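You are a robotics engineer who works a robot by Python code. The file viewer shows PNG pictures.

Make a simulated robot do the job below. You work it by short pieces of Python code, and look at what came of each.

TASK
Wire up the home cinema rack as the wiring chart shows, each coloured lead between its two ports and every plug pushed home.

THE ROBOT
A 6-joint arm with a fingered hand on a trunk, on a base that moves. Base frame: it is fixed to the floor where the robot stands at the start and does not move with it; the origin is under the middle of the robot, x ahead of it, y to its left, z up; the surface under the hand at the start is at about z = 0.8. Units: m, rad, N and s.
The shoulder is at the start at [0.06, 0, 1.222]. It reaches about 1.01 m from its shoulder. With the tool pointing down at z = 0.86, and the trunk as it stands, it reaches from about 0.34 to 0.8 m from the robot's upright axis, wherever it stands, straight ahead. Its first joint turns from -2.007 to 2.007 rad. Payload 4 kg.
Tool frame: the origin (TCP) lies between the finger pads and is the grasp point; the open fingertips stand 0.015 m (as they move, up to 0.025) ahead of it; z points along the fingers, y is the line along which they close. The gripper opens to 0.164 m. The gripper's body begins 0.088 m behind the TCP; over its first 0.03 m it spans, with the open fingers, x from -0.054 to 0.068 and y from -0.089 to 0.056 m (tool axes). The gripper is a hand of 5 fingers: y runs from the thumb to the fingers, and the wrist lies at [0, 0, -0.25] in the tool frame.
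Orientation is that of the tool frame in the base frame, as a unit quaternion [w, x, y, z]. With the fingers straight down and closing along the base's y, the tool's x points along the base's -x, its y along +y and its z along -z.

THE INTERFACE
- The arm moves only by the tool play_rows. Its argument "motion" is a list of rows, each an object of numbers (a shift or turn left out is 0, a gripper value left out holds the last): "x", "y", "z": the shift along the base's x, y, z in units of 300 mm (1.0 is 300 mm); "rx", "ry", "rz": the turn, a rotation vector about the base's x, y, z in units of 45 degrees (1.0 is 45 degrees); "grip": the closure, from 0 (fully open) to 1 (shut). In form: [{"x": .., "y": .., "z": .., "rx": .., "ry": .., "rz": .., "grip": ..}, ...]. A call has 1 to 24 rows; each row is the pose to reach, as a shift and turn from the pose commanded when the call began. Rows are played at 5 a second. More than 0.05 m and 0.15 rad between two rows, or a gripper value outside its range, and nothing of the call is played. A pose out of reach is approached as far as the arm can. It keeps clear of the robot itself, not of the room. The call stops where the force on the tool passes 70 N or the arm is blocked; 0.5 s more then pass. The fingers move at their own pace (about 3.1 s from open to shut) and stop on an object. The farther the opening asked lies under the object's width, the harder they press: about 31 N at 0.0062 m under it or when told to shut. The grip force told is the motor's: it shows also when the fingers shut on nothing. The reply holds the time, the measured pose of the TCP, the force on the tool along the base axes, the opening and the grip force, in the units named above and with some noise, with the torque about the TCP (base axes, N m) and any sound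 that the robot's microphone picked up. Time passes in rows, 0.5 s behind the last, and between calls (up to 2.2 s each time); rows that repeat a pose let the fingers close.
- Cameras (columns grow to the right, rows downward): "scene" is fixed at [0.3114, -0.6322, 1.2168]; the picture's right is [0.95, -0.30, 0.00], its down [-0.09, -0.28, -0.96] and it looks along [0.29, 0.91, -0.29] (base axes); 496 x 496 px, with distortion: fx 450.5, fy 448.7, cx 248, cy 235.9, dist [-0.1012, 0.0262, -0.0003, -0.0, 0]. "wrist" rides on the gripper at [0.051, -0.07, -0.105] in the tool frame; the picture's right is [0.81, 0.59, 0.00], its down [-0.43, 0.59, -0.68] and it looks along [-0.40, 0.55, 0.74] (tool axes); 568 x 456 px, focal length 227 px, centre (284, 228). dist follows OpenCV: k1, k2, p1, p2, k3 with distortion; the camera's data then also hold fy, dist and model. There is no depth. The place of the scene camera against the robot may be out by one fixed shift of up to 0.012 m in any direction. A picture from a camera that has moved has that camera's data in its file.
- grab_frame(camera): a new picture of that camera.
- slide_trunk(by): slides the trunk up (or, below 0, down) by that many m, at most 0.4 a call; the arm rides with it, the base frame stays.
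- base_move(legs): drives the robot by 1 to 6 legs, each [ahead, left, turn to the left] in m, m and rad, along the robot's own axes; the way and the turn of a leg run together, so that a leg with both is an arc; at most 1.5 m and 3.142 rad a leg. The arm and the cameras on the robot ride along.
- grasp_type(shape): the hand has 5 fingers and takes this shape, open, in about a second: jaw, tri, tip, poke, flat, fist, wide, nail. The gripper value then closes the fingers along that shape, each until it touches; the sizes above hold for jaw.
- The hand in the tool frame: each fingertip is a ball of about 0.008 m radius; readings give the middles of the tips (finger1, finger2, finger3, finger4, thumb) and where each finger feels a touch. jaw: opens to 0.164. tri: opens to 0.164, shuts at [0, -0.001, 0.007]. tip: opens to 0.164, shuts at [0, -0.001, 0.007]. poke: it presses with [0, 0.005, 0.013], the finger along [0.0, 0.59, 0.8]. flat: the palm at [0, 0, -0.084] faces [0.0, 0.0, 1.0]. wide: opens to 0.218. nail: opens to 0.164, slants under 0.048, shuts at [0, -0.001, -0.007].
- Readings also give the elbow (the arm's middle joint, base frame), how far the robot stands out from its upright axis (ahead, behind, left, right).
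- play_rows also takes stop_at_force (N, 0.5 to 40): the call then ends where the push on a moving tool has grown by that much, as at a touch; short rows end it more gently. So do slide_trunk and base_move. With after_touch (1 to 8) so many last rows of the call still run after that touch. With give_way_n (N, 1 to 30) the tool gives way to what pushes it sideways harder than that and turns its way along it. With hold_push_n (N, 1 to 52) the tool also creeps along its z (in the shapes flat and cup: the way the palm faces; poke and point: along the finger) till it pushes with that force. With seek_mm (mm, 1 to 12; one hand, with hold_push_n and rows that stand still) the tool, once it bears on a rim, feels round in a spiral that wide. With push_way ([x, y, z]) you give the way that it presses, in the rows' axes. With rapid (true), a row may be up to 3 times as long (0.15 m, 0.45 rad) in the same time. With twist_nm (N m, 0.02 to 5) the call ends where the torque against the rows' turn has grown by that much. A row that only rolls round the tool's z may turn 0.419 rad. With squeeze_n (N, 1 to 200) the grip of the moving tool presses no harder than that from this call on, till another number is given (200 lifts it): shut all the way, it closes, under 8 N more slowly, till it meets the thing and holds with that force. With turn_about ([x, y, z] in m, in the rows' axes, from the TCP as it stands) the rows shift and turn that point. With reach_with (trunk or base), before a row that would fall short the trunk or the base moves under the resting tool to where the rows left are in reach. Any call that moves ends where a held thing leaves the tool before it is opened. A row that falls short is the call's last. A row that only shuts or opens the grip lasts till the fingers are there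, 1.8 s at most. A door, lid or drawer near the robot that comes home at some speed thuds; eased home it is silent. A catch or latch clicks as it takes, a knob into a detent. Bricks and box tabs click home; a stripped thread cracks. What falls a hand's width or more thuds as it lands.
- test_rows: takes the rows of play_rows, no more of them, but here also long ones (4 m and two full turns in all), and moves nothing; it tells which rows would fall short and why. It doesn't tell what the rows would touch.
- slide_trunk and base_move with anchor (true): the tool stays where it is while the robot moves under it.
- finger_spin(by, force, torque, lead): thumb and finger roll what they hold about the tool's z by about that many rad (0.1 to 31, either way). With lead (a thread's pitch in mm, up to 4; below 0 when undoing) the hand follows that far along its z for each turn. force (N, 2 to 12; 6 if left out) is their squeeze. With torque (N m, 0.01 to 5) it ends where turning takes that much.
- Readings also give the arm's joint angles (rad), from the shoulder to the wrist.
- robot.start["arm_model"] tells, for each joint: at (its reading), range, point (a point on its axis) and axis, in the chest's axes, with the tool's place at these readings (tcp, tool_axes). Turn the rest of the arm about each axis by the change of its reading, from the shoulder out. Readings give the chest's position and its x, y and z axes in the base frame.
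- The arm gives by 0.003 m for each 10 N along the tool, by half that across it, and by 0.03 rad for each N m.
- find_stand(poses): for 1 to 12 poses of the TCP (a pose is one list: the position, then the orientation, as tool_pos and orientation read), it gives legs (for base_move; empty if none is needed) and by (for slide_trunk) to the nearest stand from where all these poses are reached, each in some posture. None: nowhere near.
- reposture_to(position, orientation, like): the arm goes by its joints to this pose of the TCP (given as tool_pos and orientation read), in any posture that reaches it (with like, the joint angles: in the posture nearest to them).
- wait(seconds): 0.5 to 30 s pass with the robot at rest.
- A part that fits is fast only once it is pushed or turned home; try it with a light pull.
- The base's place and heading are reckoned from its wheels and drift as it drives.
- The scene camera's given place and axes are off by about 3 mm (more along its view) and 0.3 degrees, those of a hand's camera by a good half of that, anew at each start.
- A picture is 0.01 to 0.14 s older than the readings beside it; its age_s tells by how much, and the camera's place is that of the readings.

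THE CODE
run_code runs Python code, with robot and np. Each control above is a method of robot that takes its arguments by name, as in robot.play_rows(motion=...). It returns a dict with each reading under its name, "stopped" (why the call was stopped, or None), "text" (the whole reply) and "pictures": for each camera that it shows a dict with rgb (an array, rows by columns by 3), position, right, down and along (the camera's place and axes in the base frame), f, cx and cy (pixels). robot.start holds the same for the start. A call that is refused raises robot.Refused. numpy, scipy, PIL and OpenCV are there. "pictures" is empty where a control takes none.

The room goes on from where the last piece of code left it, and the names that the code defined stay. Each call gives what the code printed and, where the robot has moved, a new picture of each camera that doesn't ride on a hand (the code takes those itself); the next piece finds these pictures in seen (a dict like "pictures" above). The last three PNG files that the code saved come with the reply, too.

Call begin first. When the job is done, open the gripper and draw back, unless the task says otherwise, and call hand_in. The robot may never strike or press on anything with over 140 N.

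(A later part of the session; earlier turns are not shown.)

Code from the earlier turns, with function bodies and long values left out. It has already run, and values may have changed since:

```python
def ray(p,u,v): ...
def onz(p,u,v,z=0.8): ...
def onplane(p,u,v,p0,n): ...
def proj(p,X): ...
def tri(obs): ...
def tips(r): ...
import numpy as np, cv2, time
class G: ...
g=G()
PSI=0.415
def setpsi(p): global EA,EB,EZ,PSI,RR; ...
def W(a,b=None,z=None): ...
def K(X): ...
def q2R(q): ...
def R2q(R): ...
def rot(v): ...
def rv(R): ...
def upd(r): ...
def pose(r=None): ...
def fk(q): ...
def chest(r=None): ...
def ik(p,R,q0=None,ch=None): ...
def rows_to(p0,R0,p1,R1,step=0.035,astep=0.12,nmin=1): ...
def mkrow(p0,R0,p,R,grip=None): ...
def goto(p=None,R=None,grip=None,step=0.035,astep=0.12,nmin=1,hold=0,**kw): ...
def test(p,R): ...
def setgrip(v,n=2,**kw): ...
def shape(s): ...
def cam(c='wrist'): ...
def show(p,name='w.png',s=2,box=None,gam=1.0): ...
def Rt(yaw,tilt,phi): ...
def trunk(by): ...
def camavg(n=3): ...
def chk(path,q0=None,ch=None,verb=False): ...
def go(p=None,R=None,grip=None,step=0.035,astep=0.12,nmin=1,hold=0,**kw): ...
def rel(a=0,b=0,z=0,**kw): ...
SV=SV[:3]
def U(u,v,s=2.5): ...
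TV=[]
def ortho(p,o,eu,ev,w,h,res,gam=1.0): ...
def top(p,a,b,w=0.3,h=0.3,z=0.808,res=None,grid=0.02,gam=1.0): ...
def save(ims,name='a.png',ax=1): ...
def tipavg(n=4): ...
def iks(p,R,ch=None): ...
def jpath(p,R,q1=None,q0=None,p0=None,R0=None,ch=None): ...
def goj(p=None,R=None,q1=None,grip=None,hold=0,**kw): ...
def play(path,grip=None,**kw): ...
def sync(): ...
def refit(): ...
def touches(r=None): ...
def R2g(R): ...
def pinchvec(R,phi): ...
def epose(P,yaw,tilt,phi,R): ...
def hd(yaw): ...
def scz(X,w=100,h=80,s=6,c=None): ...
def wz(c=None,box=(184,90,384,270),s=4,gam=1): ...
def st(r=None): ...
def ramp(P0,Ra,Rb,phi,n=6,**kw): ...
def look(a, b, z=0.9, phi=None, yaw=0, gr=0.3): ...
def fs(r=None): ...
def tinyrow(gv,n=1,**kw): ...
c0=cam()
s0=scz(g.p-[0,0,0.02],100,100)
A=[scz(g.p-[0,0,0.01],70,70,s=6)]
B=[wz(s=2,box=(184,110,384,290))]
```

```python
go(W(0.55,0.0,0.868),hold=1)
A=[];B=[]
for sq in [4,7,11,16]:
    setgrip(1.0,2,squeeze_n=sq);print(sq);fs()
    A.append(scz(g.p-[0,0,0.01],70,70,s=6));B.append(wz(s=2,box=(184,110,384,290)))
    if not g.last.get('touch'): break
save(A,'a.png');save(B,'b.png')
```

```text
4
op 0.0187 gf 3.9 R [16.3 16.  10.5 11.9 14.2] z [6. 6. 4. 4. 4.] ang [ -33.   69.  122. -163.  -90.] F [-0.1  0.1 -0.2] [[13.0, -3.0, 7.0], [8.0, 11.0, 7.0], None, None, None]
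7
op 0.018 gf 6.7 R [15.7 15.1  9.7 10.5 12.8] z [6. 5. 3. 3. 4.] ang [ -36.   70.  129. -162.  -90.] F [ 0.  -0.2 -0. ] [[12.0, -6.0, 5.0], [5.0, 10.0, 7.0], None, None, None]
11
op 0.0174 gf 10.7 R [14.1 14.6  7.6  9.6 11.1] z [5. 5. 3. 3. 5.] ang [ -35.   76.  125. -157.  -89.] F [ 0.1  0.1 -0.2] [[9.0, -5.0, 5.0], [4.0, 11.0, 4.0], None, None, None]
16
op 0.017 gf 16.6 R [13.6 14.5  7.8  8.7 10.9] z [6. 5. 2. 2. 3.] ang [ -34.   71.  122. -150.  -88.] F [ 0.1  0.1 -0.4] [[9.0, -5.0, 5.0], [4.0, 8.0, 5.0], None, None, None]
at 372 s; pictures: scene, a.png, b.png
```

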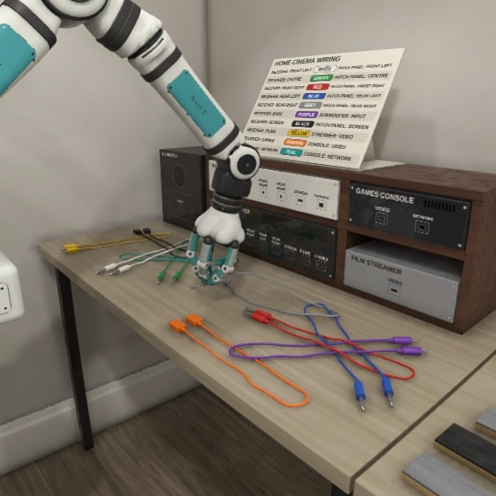

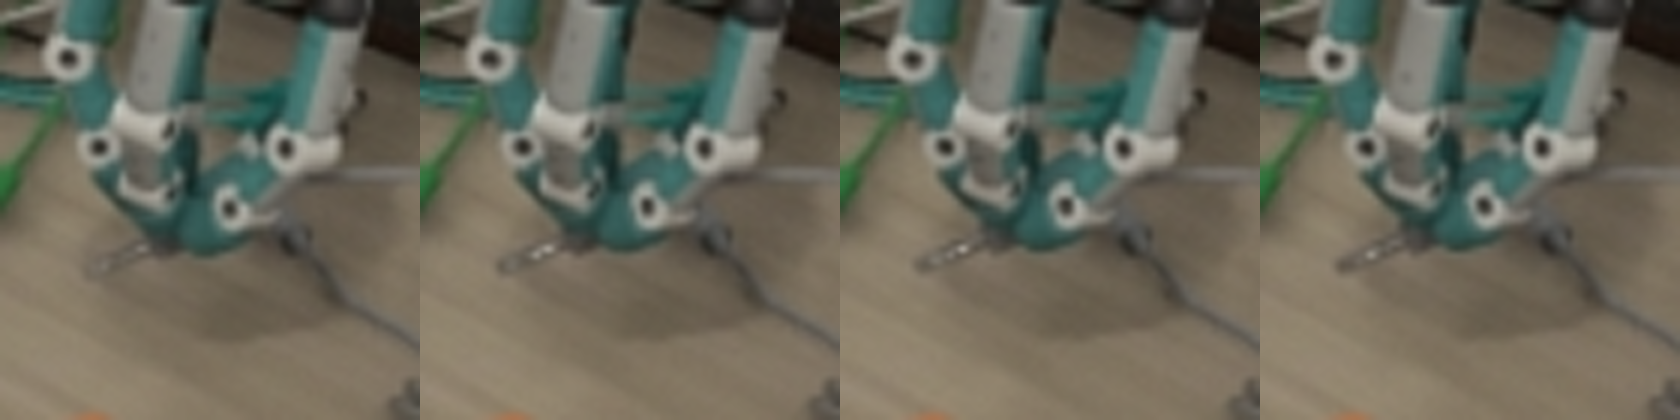

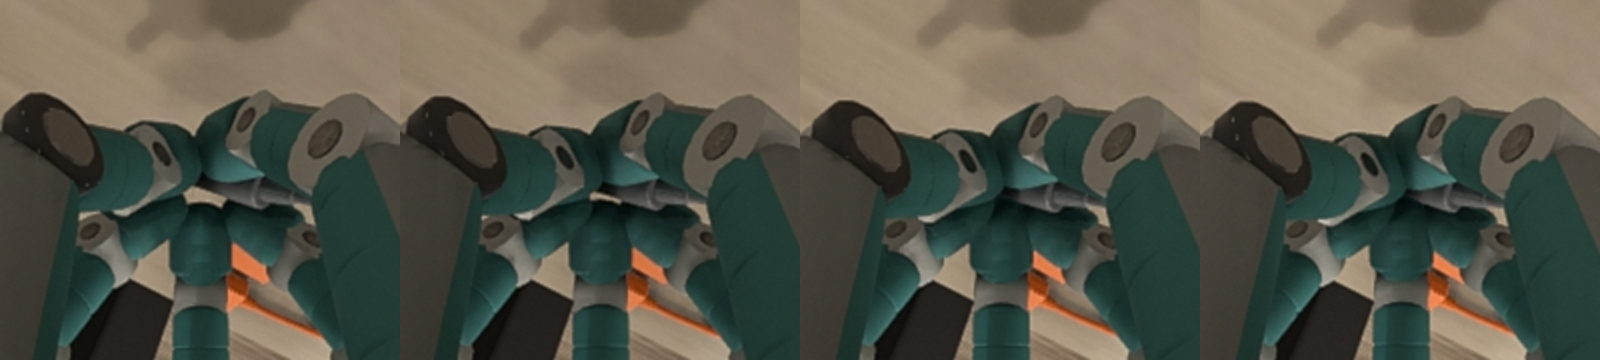

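```python
c0=cam();s0=scz(g.p-[0,0,0.02],70,70)
for z in np.arange(0.852,0.826,-0.002):
    p=g.p.copy();p[2]=z
    r=go(p,step=0.01,hold=5);print(round(z,3),K(r['mean force']).round(2),[i for i,t in enumerate(r.get('touch',[])) if t])
    if r['mean force'][2]>3: break
fs();c1=cam();s1=scz(g.p-[0,0,0.02],70,70)
go(W(0.55,0.0,0.868),hold=1);fs()
save([wz(c0,s=2.5),wz(c1,s=2.5),wz(s=2.5)],'a.png');save([s0,s1,scz(g.p-[0,0,0.02],70,70)],'b.png')
```

```text
0.852 [ 0.1   0.39 -0.14] [0, 1]
0.85 [ 0.05  0.07 -0.12] [0, 1]
0.848 [-0.13  0.05 -0.18] [0, 1]
0.846 [-0.21  0.08 -0.05] [0, 1]
0.844 [-0.07  0.39 -0.09] [0, 1]
0.842 [ 0.2  0.  -0.1] [0, 1]
0.84 [ 0.13  0.35 -0.15] [0, 1]
0.838 [-0.31 -0.05 -0.06] [0, 1]
0.836 [-0.08  0.1  -0.36] [0, 1]
0.834 [ 0.02  0.06 -0.1 ] [0, 1]
0.832 [-0.2  -0.01  0.67] [0, 1]
0.83 [ 0.36 -0.43  0.84] [0, 1]
0.828 [ 0.22 -0.33  1.36] [0]
0.826 [ 0.48 -0.04  1.31] [0]
op 0.0166 gf 16.1 R [13.6 13.8  6.4  8.7 10.9] z [6. 5. 2. 2. 3.] ang [ -34.   76.  131. -150.  -88.] F [ 0.5 -0.   1.3] [[10.0, -5.0, 7.0], None, None, None, None]
op 0.0165 gf 16.2 R [13.6 13.8  6.4  8.7 10.9] z [6. 5. 2. 2. 3.] ang [ -34.   76.  131. -150.  -88.] F [-0.4 -0.1 -0.9] [[8.0, -6.0, 7.0], None, None, None, None]
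at 396 s; pictures: scene, a.png, b.png
```

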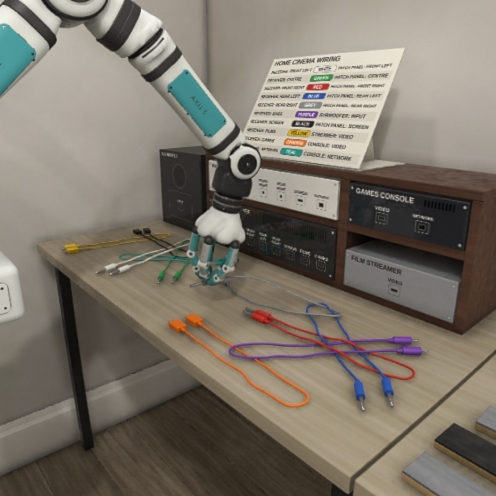

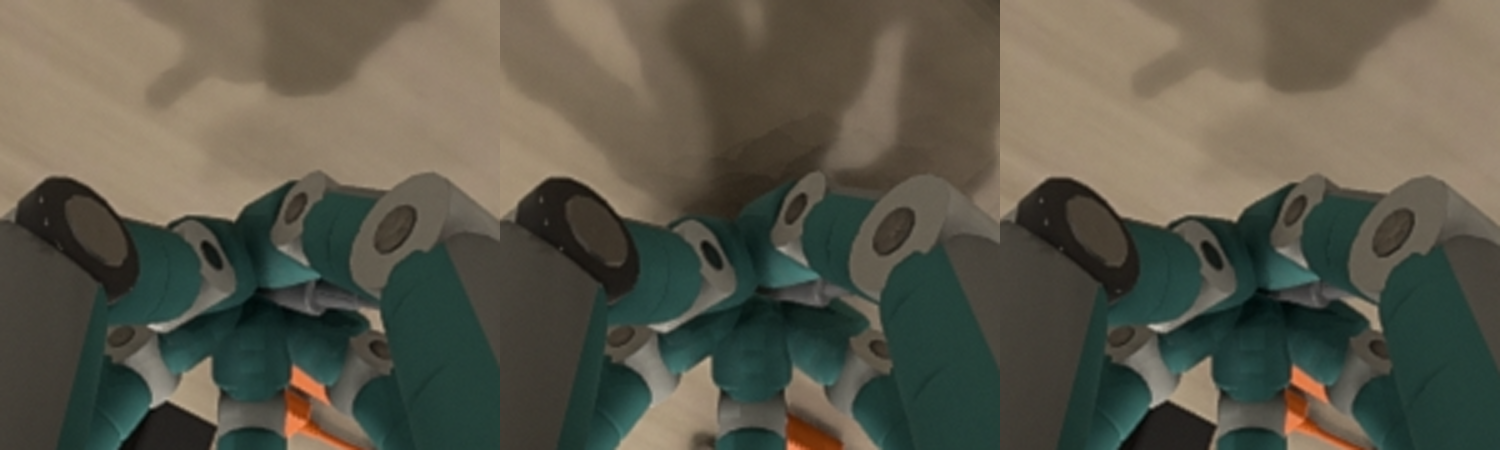

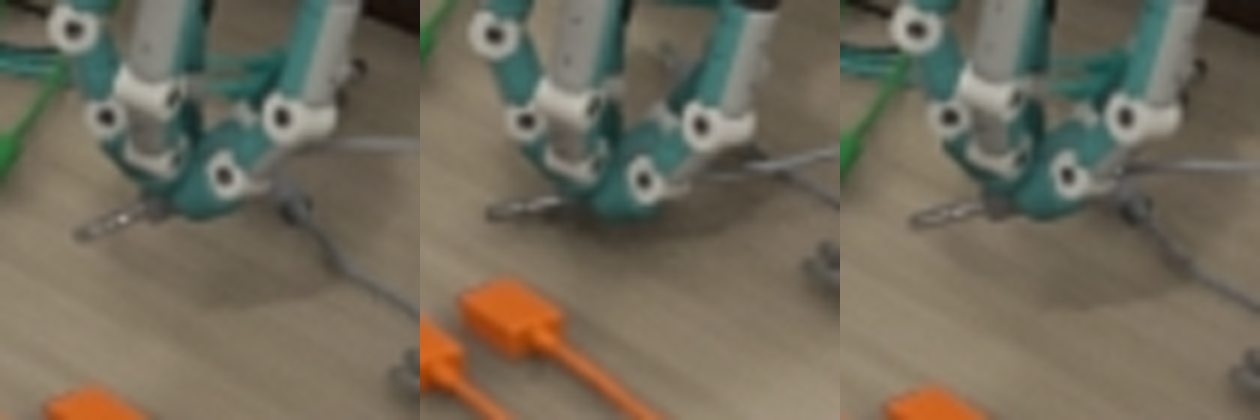

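```python
go(W(0.55,0.09,0.87),Rt(75,40,198),hold=1)
go(W(0.55,0.09,0.83),step=0.01);rel(z=-0.016,step=0.0015,stop_at_force=1.5);st()
setgrip(1.0,1,squeeze_n=3);setgrip(R2g(0.035),3);rel(z=0.1,step=0.02);fs()
trunk(0.18);st()
P=W(0.56,0.09,0.93);R=Rt(30,46,342)
for q in iks(P,R):print(q.round(2))
```

```text
STOP: stopped in row 2: the force on the tool changed by as much as was asked; the commanded pose now lies on the row's line, as far along as the tool got
t 402.8 abz [0.5514 0.0901 0.8338] F [-0.4 -0.5  1.5] open 0.0 gf 16.1 q [0.14 0.66 2.05 1.19 0.76 1.92]
op 0.0542 gf 0.1 R [36.4 35.  34.7 34.7 35.4] z [6. 7. 6. 7. 6.] ang [ -17.   53.  126. -162.  -90.] F [-0.1  0.3 -0.4] []
t 409.8 abz [0.5501 0.0886 1.1126] F [-0.3  1.   0.1] open 0.0542 gf 0.0 q [0.14 0.42 2.08 1.01 0.85 2.17]
[-0.02  0.84  0.    2.27  2.61  0.77 -1.23]
[-0.02  0.84  0.    2.27 -0.54 -0.77  1.91]
at 410 s; pictures: scene
```

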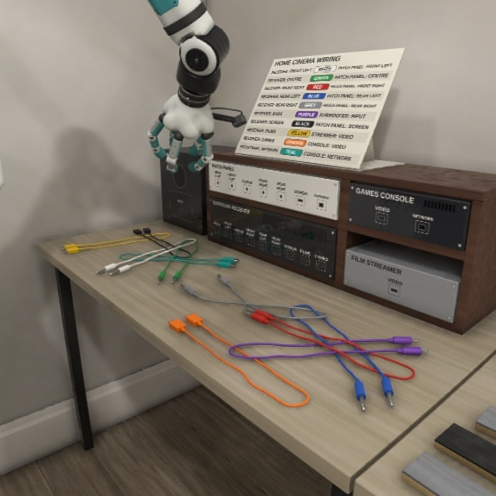

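```python
lib8=r'''
def repos(p,R,neg=True,q1=None):
    if q1 is None:
        s=[q for q in iks(p,R) if (q[5]<0)==neg];q1=min(s,key=lambda q:abs(q[4]))
    r=upd(robot.reposture_to(position=[float(x) for x in p],orientation=R2q(R),like=[float(x) for x in q1]))
    if r['stopped']:print('STOP',r['stopped']);sync()
    else: g.p,g.R=np.array(p),R;g.res=[]
    return r
'''
open('lib.py','a').write(lib8);exec(lib8)
shape('wide')
repos(W(0.56,0.09,1.08),Rt(10,46,342));st()
go(W(0.58,0.09,0.96),Rt(0,44,342),hold=2);st()
c=cam();save([cv2.resize(c['rgb'],None,fx=1.5,fy=1.5),top(c,0.56,0.05,0.3,0.3,res=0.00045,grid=0.02,z=0.807)],'a.png')
```

```text
t 413.8 abz [0.5596 0.0912 1.0805] F [-0.4 -0.1  0. ] open 0.2164 gf 0.1 q [-0.19  0.33  2.46  0.01 -0.44  1.88]
t 415.1 abz [0.579  0.0894 0.9596] F [0.6 0.1 0.1] open 0.2165 gf 0.0 q [-0.27  0.73  2.28  0.3  -0.64  1.83]
at 415 s; pictures: scene, a.png
```

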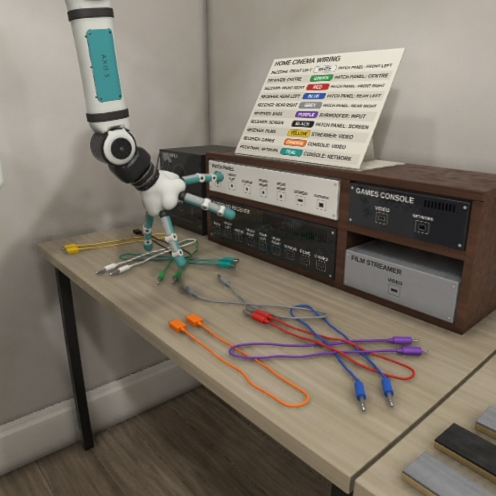

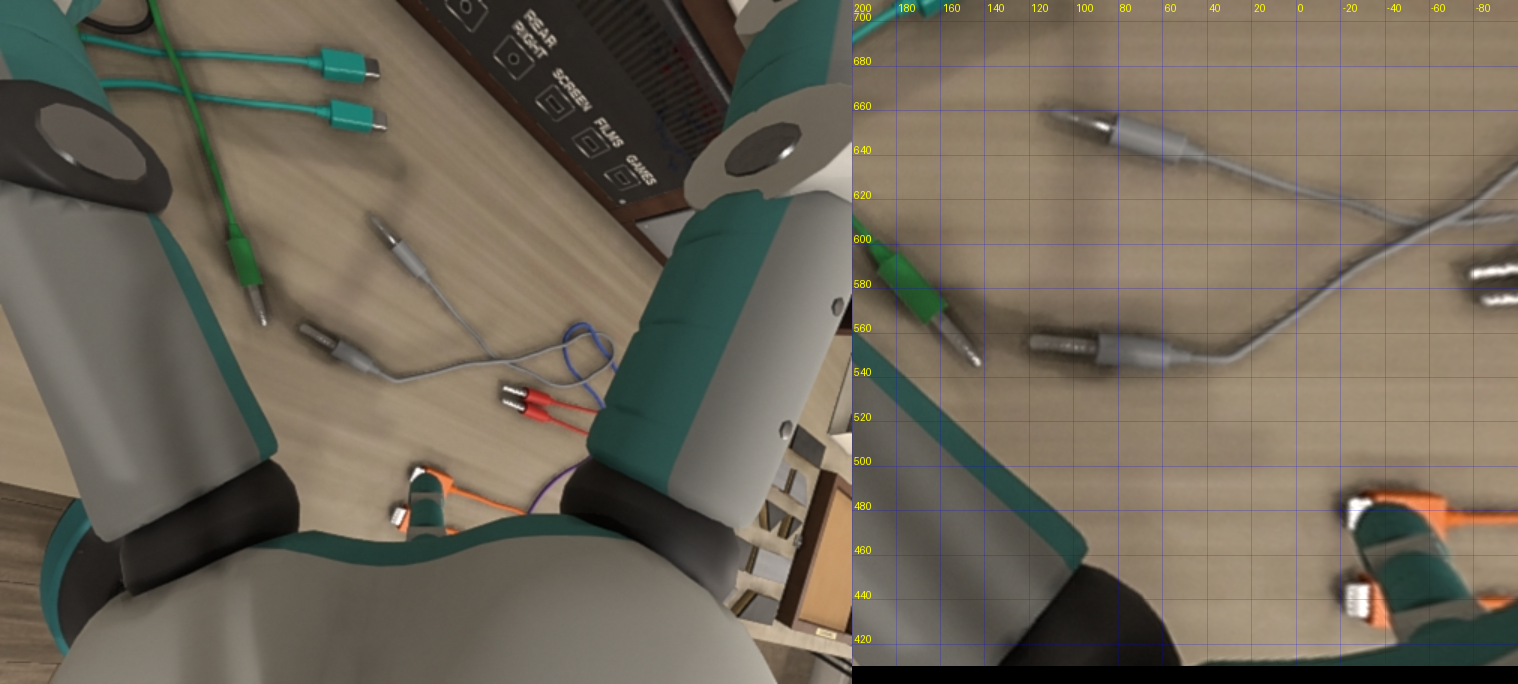

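```python
lib9=r'''
from scipy.optimize import minimize
TZ=0.8005
PL={'jack':dict(w=.014,h=.014,L=.032,pw=.0063,ph=.0063,pl=.030,rnd=1),
    'rca':dict(w=.013,h=.013,L=.032,pw=.0032,ph=.0032,pl=.009,rnd=1),
    'hdmi':dict(w=.021,h=.011,L=.032,pw=.014,ph=.0045,pl=.010,rnd=0),
    'rj':dict(w=.0145,h=.013,L=.032,pw=.0117,ph=.008,pl=.012,rnd=0)}
def ring(x,w,h,rnd):
    if rnd: t=np.linspace(0,2*np.pi,16,endpoint=False);return np.stack([x+0*t,w/2*np.cos(t),h/2*np.sin(t)],1)
    return np.array([[x,w/2,h/2],[x,-w/2,h/2],[x,-w/2,-h/2],[x,w/2,-h/2]])
def parts(t):
    m=PL[t] if isinstance(t,str) else t
    return [np.r_[ring(0,m['w'],m['h'],m['rnd']),ring(m['L'],m['w'],m['h'],m['rnd'])],
            np.r_[ring(0,.008,.008,1),ring(-.010,.0055,.0055,1)],
            np.r_[ring(m['L'],m['pw'],m['ph'],m['rnd']),ring(m['L']+m['pl'],m['pw'],m['ph'],m['rnd'])]]
def Rp(yaw,pitch=0,roll=0):
    """plug axes; pitch>0 nose up"""
    return rot([0,0,PSI+np.radians(yaw)])@rot([0,-np.radians(pitch),0])@rot([np.radians(roll),0,0])
def hulls(c,t,o,R):
    out=[]
    for P in parts(t):
        uv=proj(c,o+P@R.T).astype(np.float32);out.append(cv2.convexHull(uv)[:,0])
    return out
def feat(im):
    f=np.log(im.astype(np.float32)+12);return np.stack([f[...,0]-f[...,1],f[...,2]-f[...,1],0.18*f[...,1]],-1)
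def pmask(hs,x0,y0,w,h,S):
    m=np.zeros((h*S,w*S),np.uint8)
    for H in hs: cv2.fillConvexPoly(m,np.round(((H-[x0,y0])*S-0.5)*16).astype(np.int32),255,cv2.LINE_AA,4)
    return m/255.
def fitplug(c,t,a,b,yaw,free=None,rng=0.008):
    """(a,b): rough middle of the body. Returns rear point, yaw"""
    m=dict(PL[t]);S=4
    def mk(x):
        mm=dict(m)
        for i,k in enumerate(free or []): mm[k]=m[k]+x[3+i]*1e-3
        R=Rp(yaw+x[2]*3);o=W(a+x[0]*1e-3,b+x[1]*1e-3,TZ+mm['h']/2)-R[:,0]*mm['L']/2
        return mm,o,R
    x=np.zeros(3+len(free or []))
    H=np.concatenate(hulls(c,*mk(x)));x0,y0=(H.min(0)-22).astype(int);x1,y1=(H.max(0)+22).astype(int)
    x0=max(x0,0);y0=max(y0,0);x1=min(x1,c['rgb'].shape[1]);y1=min(y1,c['rgb'].shape[0]);w,h=x1-x0,y1-y0
    im=cv2.resize(cv2.GaussianBlur(c['rgb'],(0,0),0.5)[y0:y1,x0:x1],None,fx=S,fy=S,interpolation=cv2.INTER_CUBIC);F=feat(im)
    for it in range(2):
        M=pmask(hulls(c,*mk(x))[:1],x0,y0,w,h,S)>0.5
        inn=cv2.erode(M.astype(np.uint8),np.ones((13,13)))>0
        out=cv2.dilate(M.astype(np.uint8),np.ones((25,25)))==0
        fg=np.median(F[inn],0);bg=np.median(F[out],0);d=fg-bg
        s=((F-bg)@d)/(d@d);perp=np.linalg.norm(F-bg-s[...,None]*d,axis=-1)/np.linalg.norm(d)
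        sc=np.clip(np.clip(s,0,1.0)-0.4-np.clip(perp-0.7,0,1),-0.4,0.4)
        f=lambda x:-(pmask(hulls(c,*mk(x))[:2],x0,y0,w,h,S)*sc).sum()
        starts=[x] if it else [x+np.r_[da,db,dy,np.zeros(len(x)-3)] for da in(-4,0,4) for db in(-4,0,4) for dy in(-4,0,4)]
        x=min(starts,key=f)
        x=minimize(f,x,method='Nelder-Mead',options=dict(initial_simplex=np.vstack([x,x+1.5*np.eye(len(x))]),xatol=0.03,fatol=0.5)).x
    mm,o,R=mk(x);q=-f(x)/(0.4*pmask(hulls(c,mm,o,R)[:2],x0,y0,w,h,S).sum())
    vis=np.ascontiguousarray(im)
    for H in hulls(c,mm,o,R): cv2.polylines(vis,[np.round(((H-[x0,y0])*S-0.5)*16).astype(np.int32)],True,(255,0,255),1,cv2.LINE_AA,4)
    g.vis=vis
    print('fit',t,'rear',K(o),'yaw %.1f q %.2f'%(yaw+x[2]*3,q),{k:round(mm[k],4) for k in free or []})
    return o,yaw+x[2]*3
'''
open('lib.py','a').write(lib9);exec(lib9)
V=[]
o,yw=fitplug(c,'jack',0.552,0.073,85);V.append(g.vis)
fitplug(c,'jack',0.58,0.175,-140,free=['w','L']);V.append(g.vis)
fitplug(TV[1],'hdmi',0.478,-0.046,88,free=['w','L','h']);V.append(g.vis)
fitplug(TV[2],'rj',0.744,0.177,-55,free=['w','L','h']);V.append(g.vis)
save(V,'a.png');V=[]
fitplug(SV[2],'rj',0.744,0.177,-55,free=['w','L','h']);V.append(g.vis)
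fitplug(SV[3],'hdmi',0.72,0.575,70,free=['w','L','h']);V.append(g.vis)
fitplug(SV[8],'rca',0.714,-0.371,-43,free=['w','L']);V.append(g.vis)
save(V,'b.png')
```

```text
fit jack rear [0.5501 0.0576 0.8075] yaw 84.2 q 0.93 {}
fit jack rear [0.5942 0.1852 0.8075] yaw -138.1 q 0.85 {'w': np.float64(0.0132), 'L': np.float64(0.0344)}
fit hdmi rear [ 0.4771 -0.0641  0.8066] yaw 88.2 q 0.91 {'w': np.float64(0.0211), 'L': np.float64(0.0321), 'h': np.float64(0.0122)}
fit rj rear [0.7375 0.1905 0.8065] yaw -53.6 q 0.86 {'w': np.float64(0.0132), 'L': np.float64(0.0311), 'h': np.float64(0.012)}
fit rj rear [0.7355 0.1912 0.8067] yaw -53.8 q 0.86 {'w': np.float64(0.0112), 'L': np.float64(0.0313), 'h': np.float64(0.0125)}
fit hdmi rear [0.7059 0.5591 0.8125] yaw 103.0 q 0.65 {'w': np.float64(0.031), 'L': np.float64(0.0343), 'h': np.float64(0.024)}
fit rca rear [ 0.6965 -0.3584  0.807 ] yaw -41.1 q 0.89 {'w': np.float64(0.0138), 'L': np.float64(0.0336)}
at 415 s; pictures: a.png, b.png
```

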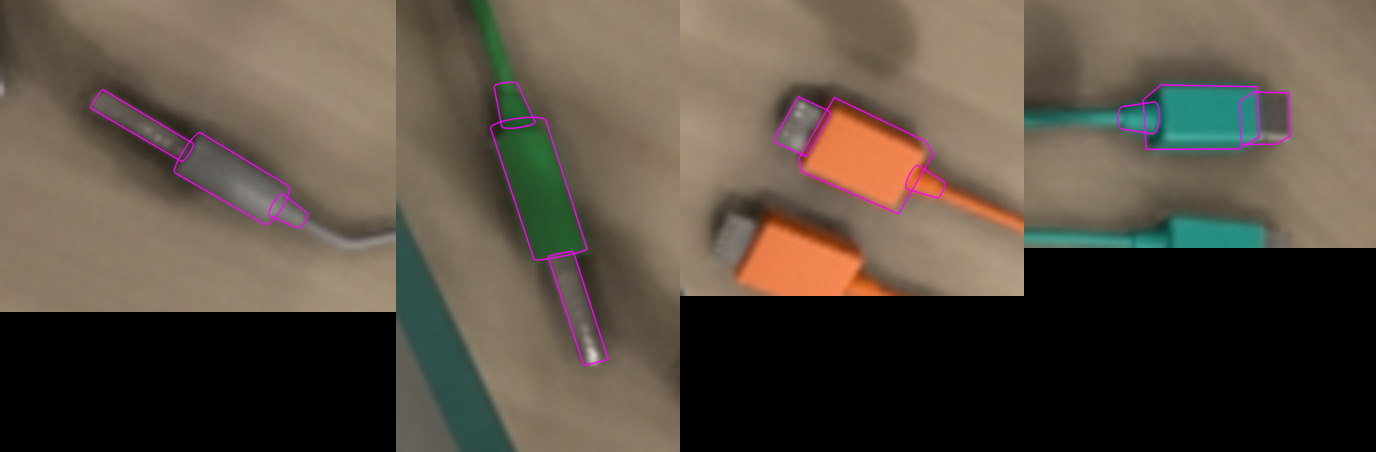

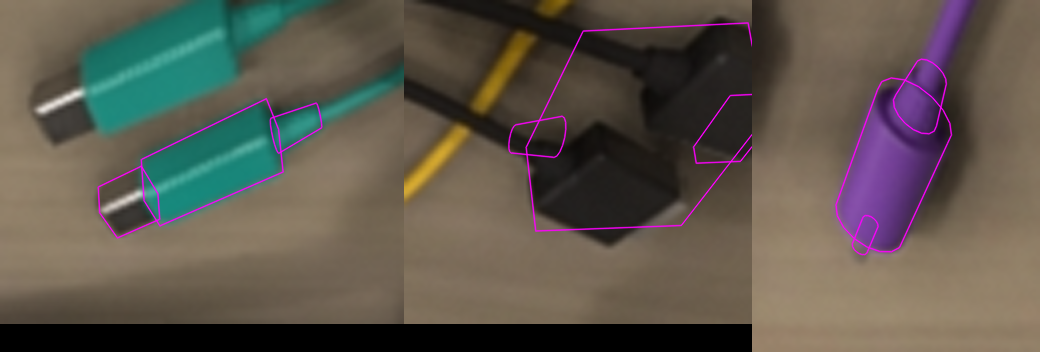

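```python
lib10=r'''
PL['hdmi']['h']=.012;PL['rj'].update(w=.0135,h=.012);PL['rca'].update(w=.014,h=.014,pl=.011)
def fs(r=None):
    r=r or g.last;T=tips(r)
    print('op',r['opening'],'gf',r['grip_force'],'R',(np.hypot(T[:,0],T[:,1])*1000).round(0),'z',(T[:,2]*1000).round(0),'ang',np.degrees(np.arctan2(T[:,1],T[:,0])).round(0),'F',K(r.get('mean force',r['force'])).round(1),{i:(np.array(t)*1000).round(0).astype(int).tolist() for i,t in enumerate(r.get('touch',[])) if t})
def tips(r=None): return np.array((r or g.last)['fingertips'])
def ramp(P0,Ra,Rb,phi,n=1,**kw):
    rows=[]
    for t in np.arange(1,n+1)/n:
        Rx=Ra+(Rb-Ra)*t;p=P0-g.R@pinchvec(Rx,phi);rows.append(mkrow(g.p,g.R,p,g.R,R2g(Rx)))
    r=upd(robot.play_rows(motion=rows+[rows[-1]],**kw));g.p=p
    if r['stopped']:print(r['stopped']);sync()
    return r
PAIR={342:(2,3),270:(1,2),198:(0,1),54:(3,4),126:(4,0)}
def straddle(o,yaw,t,phi=342,th=47,s=0.008,clr=0.005,hover=0.06):
    g.t,g.phi,g.th,g.s,g.yaw=t,phi,th,s,yaw
    g.Ro=(PL[t]['w']/2+0.008+clr)/0.588
    P=o+s*hd(yaw);P[2]=TZ+0.0085;g.P=P
    p1,R1=epose(P,yaw,th,phi,g.Ro)
    if g.last['shape']!='jaw': shape('jaw')
    goj(p1+[0,0,max(hover,g.p[2]-p1[2]-0.04)],R1,grip=R2g(g.Ro+0.002),squeeze_n=200)
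    go(p1+[0,0,0.03],hold=1)
    go(p1+[0,0,0.016],grip=R2g(g.Ro),hold=2,squeeze_n=2)
    m=refit();go(p1+[0,0,0.016],hold=1)
def down():
    p1=g.P-g.R@pinchvec(g.Ro,g.phi)
    pb,Rb=g.p.copy(),g.R.copy()
    r=go(p1-[0,0,0.004],step=0.0015,stop_at_force=1.8)
    g.R=Rb;g.p=np.array([pb[0],pb[1],g.p[2]])
    Pz=(g.p+g.R@pinchvec(g.Ro,g.phi))[2];print('pinch height %.4f'%Pz);fs()
    return Pz
def close(lift=0.0007,sq=(4,8)):
    P0=g.p+g.R@pinchvec(g.Ro,g.phi)+[0,0,lift];Rc=(PL[g.t]['w']/2+0.0065)/0.588
    Rs=np.linspace(g.Ro,Rc-0.0015,int(np.ceil((g.Ro-Rc+0.0015)/0.0035))+1)
    for Ra,Rb in zip(Rs,Rs[1:]): ramp(P0,Ra,Rb,g.phi,squeeze_n=2)
    fs();setgrip(R2g(Rs[-1]-0.003),3);setgrip(1.0,1);fs()
    for x in sq: setgrip(1.0,1,squeeze_n=x)
    fs()
def pinchpt():
    T=tips();i,j=PAIR[g.phi];return (T[i]+T[j])/2
def overlay(c,t,o,R,box=(204,90,404,230),S=6,extra=[],gam=0.8,col=(255,0,255)):
    vis=np.ascontiguousarray(wz(c,box,S,gam))
    hs=hulls(c,t,o,R) if t else []
    for H in hs: cv2.polylines(vis,[np.round(((H-box[:2])*S-0.5)*16).astype(np.int32)],True,col,1,cv2.LINE_AA,4)
    for E in extra: cv2.polylines(vis,[np.round(((proj(c,E)-box[:2])*S-0.5)*16).astype(np.int32)],True,(0,255,0),1,cv2.LINE_AA,4)
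    return vis
'''
open('lib.py','a').write(lib10);exec(lib10)
straddle(o,yw,'jack');st();down()
c=cam();im1=overlay(c,'jack',o,Rp(yw),S=4)
close()
rel(z=0.02,step=0.006);setgrip(1.0,1,squeeze_n=16);fs();rel(z=0.02,hold=2);st()
c=cam();Pp=g.p+g.R@pinchpt();im2=overlay(c,'jack',Pp-g.s*hd(yw),Rp(yw),S=4)
save([im1,im2],'a.png')
```

```text
t 421.4 abz [0.5528 0.0787 0.8489] F [-0.1  0.4 -0.6] open 0.0516 gf 0.1 q [ 0.2   1.17  1.71 -1.91 -0.88  2.22]
STOP: stopped in row 13: the force on the tool changed by as much as was asked; the commanded pose now lies on the row's line, as far along as the tool got
pinch height 0.8084
op 0.0516 gf 0.1 R [34. 34. 32. 33. 34.] z [6. 6. 6. 7. 6.] ang [ -18.   55.  125. -162.  -91.] F [ 0.1 -0.8  0.1] {3: [-39, -8, 12]}
op 0.0263 gf 0.1 R [23. 21. 22. 22. 21.] z [6. 7. 7. 6. 7.] ang [ -17.   54.  122. -161.  -90.] F [ 0.5 -0.3  2. ] {2: [-14, 12, 7], 3: [-19, 0, 8]}
op 0.0236 gf 2.2 R [18. 17. 20. 20. 17.] z [5. 6. 6. 6. 4.] ang [ -19.   55.  122. -158.  -87.] F [-0.  -0.  -0.1] {2: [-14, 12, 7], 3: [-17, -1, 7]}
op 0.0204 gf 7.8 R [11. 10. 16. 16. 12.] z [2. 2. 5. 4. 3.] ang [ -22.   54.  108. -149.  -88.] F [ 0.3 -0.1 -0.2] {2: [-6, 10, 5], 3: [-11, -4, 6]}
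op 0.0174 gf 15.3 R [10.  8. 14. 13. 10.] z [2. 2. 4. 4. 4.] ang [ -21.   61.  106. -145.  -92.] F [ 0.4  0.1 -0.2] {2: [-4, 11, 5], 3: [-9, -5, 5]}
t 438.9 abz [0.5535 0.0722 0.866 ] F [ 0.1 -0.3  0.4] open 0.0175 gf 15.9 q [ 0.22  1.12  1.74 -1.94 -0.89  2.25]
  touch [None, None, [-0.0038, 0.0101, 0.0049], [-0.0088, -0.0051, 0.0042], None]
at 439 s; pictures: scene, a.png
```

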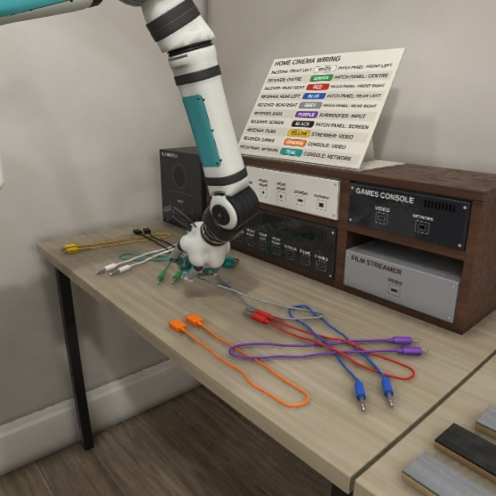

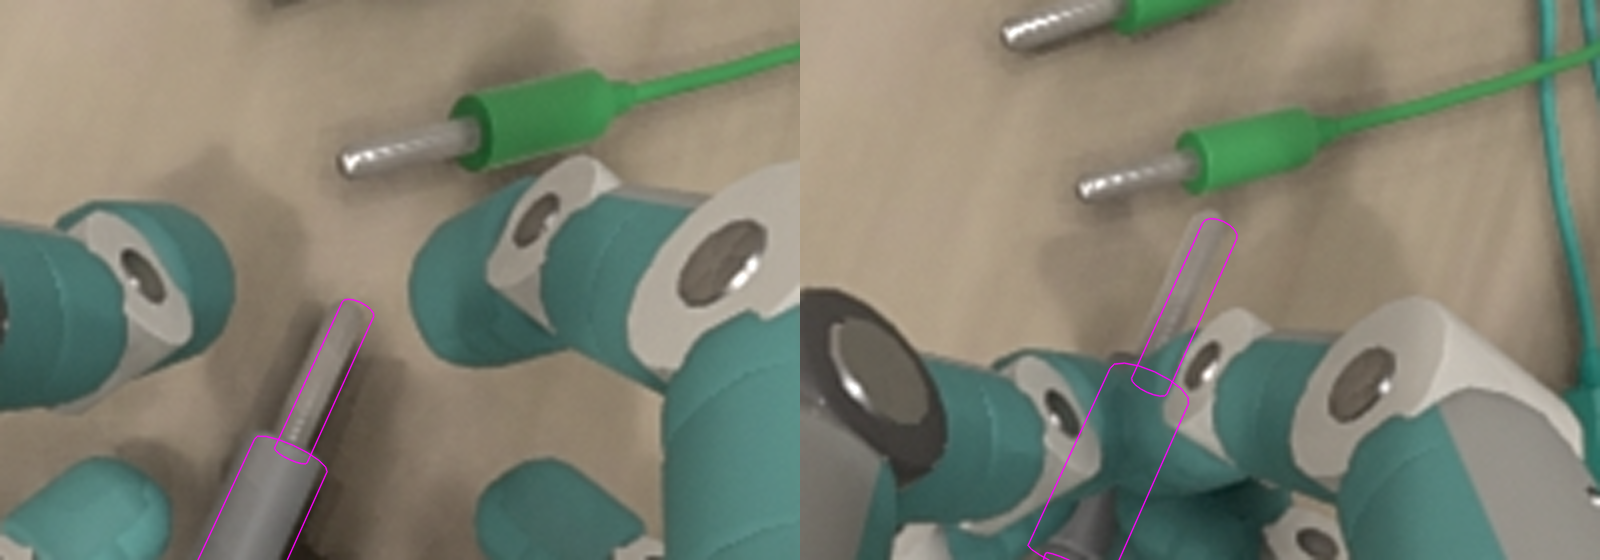

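```python
lib11=r'''
def pa(b): return 0.8198+0.006*b
PORT={}
for i,n in enumerate(['BASS','FL','C','FR','RL','RR','SCREEN','FILMS','GAMES']):
    b=0.3241-0.05054*i;PORT['r'+n]=np.array([pa(b),b,0.8445])
for i,n in enumerate(['RL','FL','C','FR','RR','SCREEN','NET']):
    b=0.3172-0.065*i;PORT['p'+n]=np.array([pa(b),b,0.990])
PORT['cVID']=np.array([0.8186,-0.2329,0.9905]);PORT['sVID']=np.array([0.8184,-0.2788,0.8444])
def sethand(o,R):
    g.ho=g.R.T@(o-g.p);g.hR=g.R.T@R
def plugpose(): return g.p+g.R@g.ho,g.R@g.hR
def tiplen(): return PL[g.t]['L']+PL[g.t]['pl']
def tippos():
    o,R=plugpose();return o+R[:,0]*tiplen()
def tool_for_tip(X,R=None):
    R=Rp(0) if R is None else R
    Rm=R@g.hR.T;return X-R[:,0]*tiplen()-Rm@g.ho,Rm
def portlines(n,t=None):
    X=W(PORT[n]);m=PL[t or g.t];M=Rp(0)
    return [X+ring(0,m['pw']+.001,m['ph']+.001,m['rnd'])@M.T,X+ring(0,.029,.025,0)@M.T]
def view(n,c=None,box=(214,90,414,220),S=6,gam=0.7):
    c=c or cam();o,R=plugpose();return overlay(c,g.t,o,R,box,S,portlines(n),gam)
'''
open('lib.py','a').write(lib11);exec(lib11)
sethand(Pp-0.007*hd(yw),Rp(yw));print(g.ho)
p1,R1=tool_for_tip(W(PORT['rRR'])-0.06*EA+[0,0,0.02])
goj(p1,R1);st()
p1,R1=tool_for_tip(W(PORT['rRR'])-0.015*EA)
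go(p1,R1,step=0.015,hold=3);st();fs()
c=cam();save([view('rRR',c)],'a.png');save([wz(c,(0,0,568,456),1.5),scz(tippos(),80,80,8)],'b.png')
```

```text
[-0.0117  0.0048 -0.0002]
t 444.2 abz [0.7071 0.0731 0.8731] F [0.2 0.  0.3] open 0.0175 gf 15.8 q [-0.16  1.09  1.8   0.2  -0.57  1.82]
  touch [None, None, [-0.0033, 0.0095, 0.0047], [-0.0084, -0.0045, 0.0069], None]
t 445.8 abz [0.7505 0.0722 0.8543] F [-0.3 -0.  -0.6] open 0.0175 gf 15.8 q [-0.15  1.18  1.62  0.22 -0.49  1.79]
  touch [None, None, [-0.0042, 0.0094, 0.0052], [-0.0076, -0.0055, 0.006], None]
op 0.0175 gf 15.8 R [10.  7. 14. 13. 10.] z [2. 1. 4. 4. 4.] ang [ -21.   56.  104. -145.  -92.] F [-0.3 -0.  -0.6] {2: [-4, 9, 5], 3: [-8, -6, 6]}
at 447 s; pictures: scene, a.png, b.png
```

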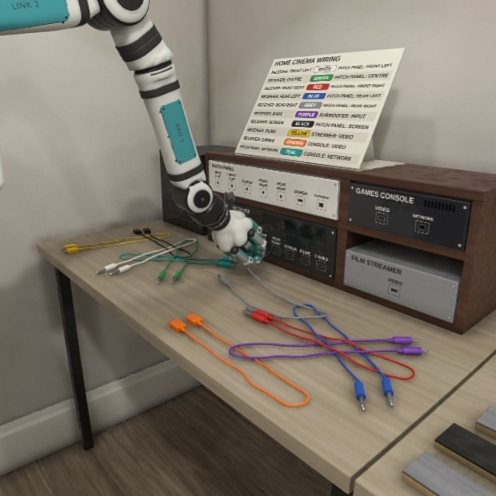

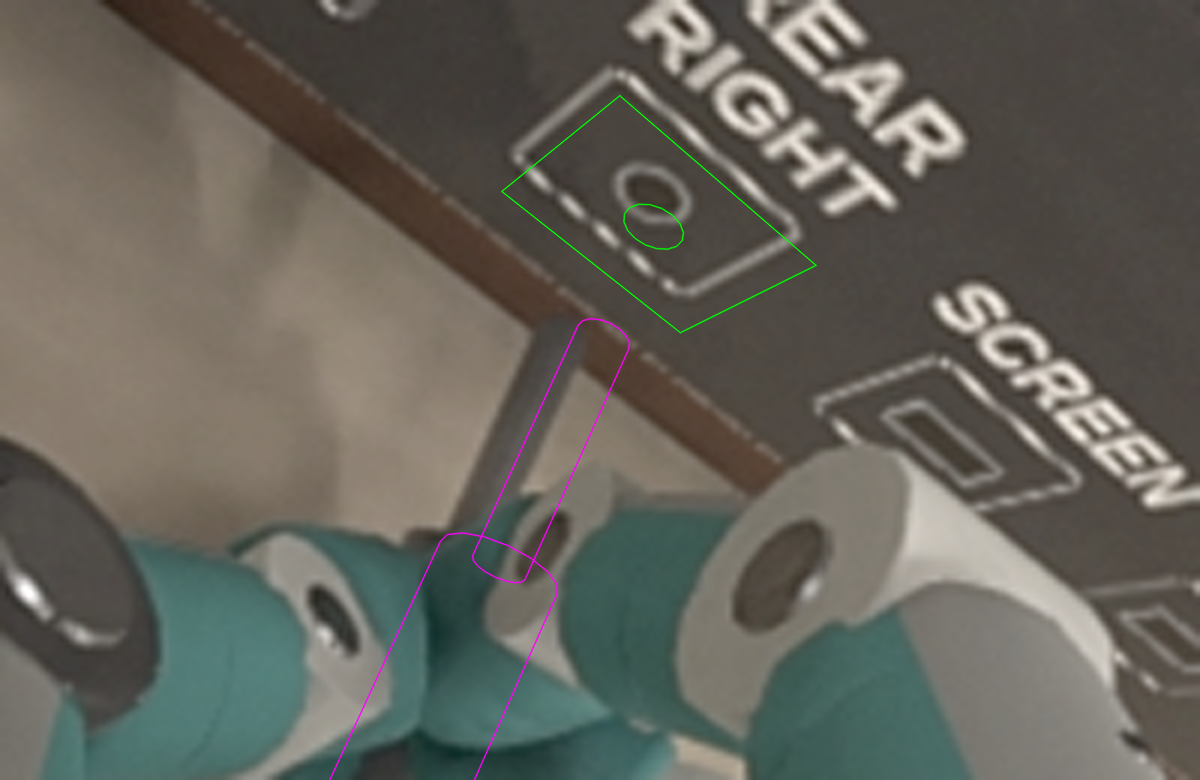

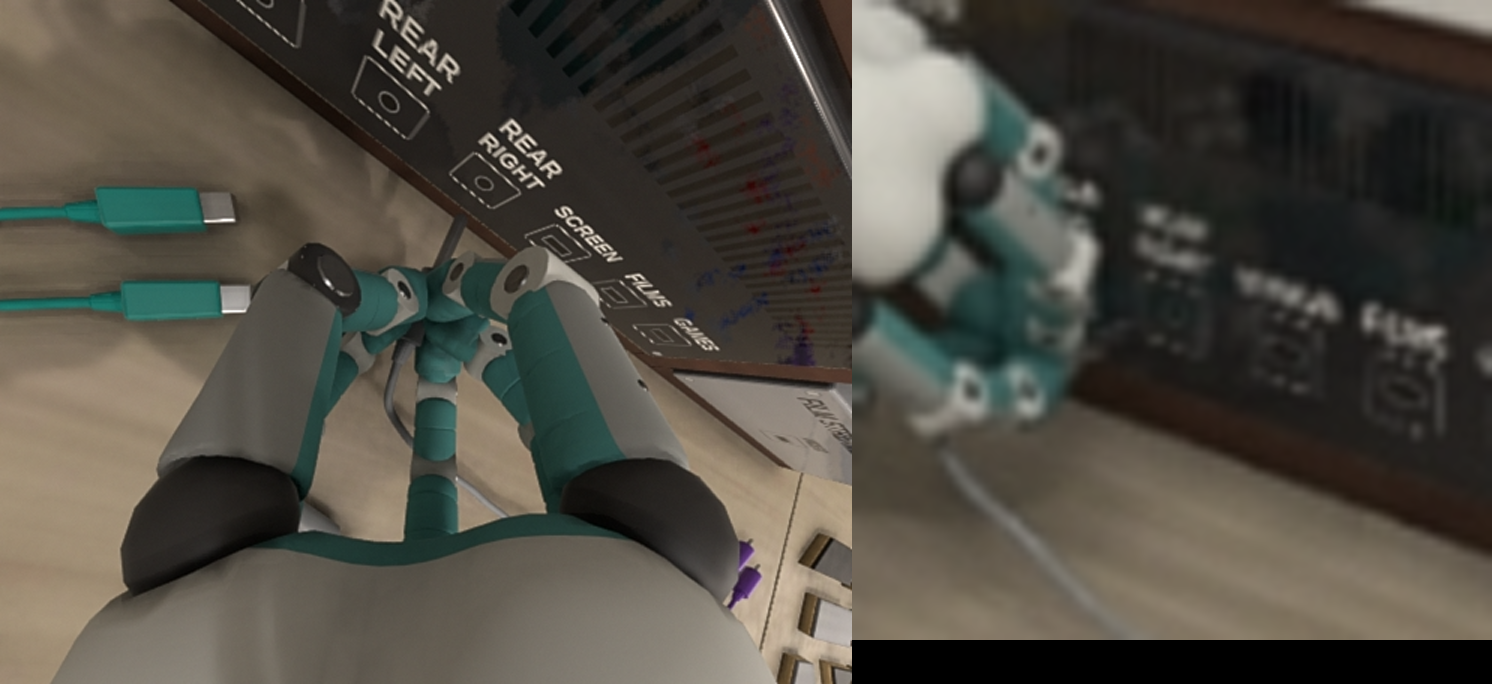

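```python
def panel(c,b,z,w=0.1,h=0.06,res=0.0002,gam=0.7,a=None): return ortho(c,W(pa(b) if a is None else a,b,z),-EB,EZ,w,h,res,gam)
save([panel(c,0.03,0.855,0.28,0.07),panel(SV[6],0.03,0.855,0.28,0.07),panel(SV[5],0.2,0.855,0.28,0.07),panel(SV[6],0.0,0.995,0.28,0.06)],'a.png',0)
```

```text
at 447 s; pictures: a.png
```

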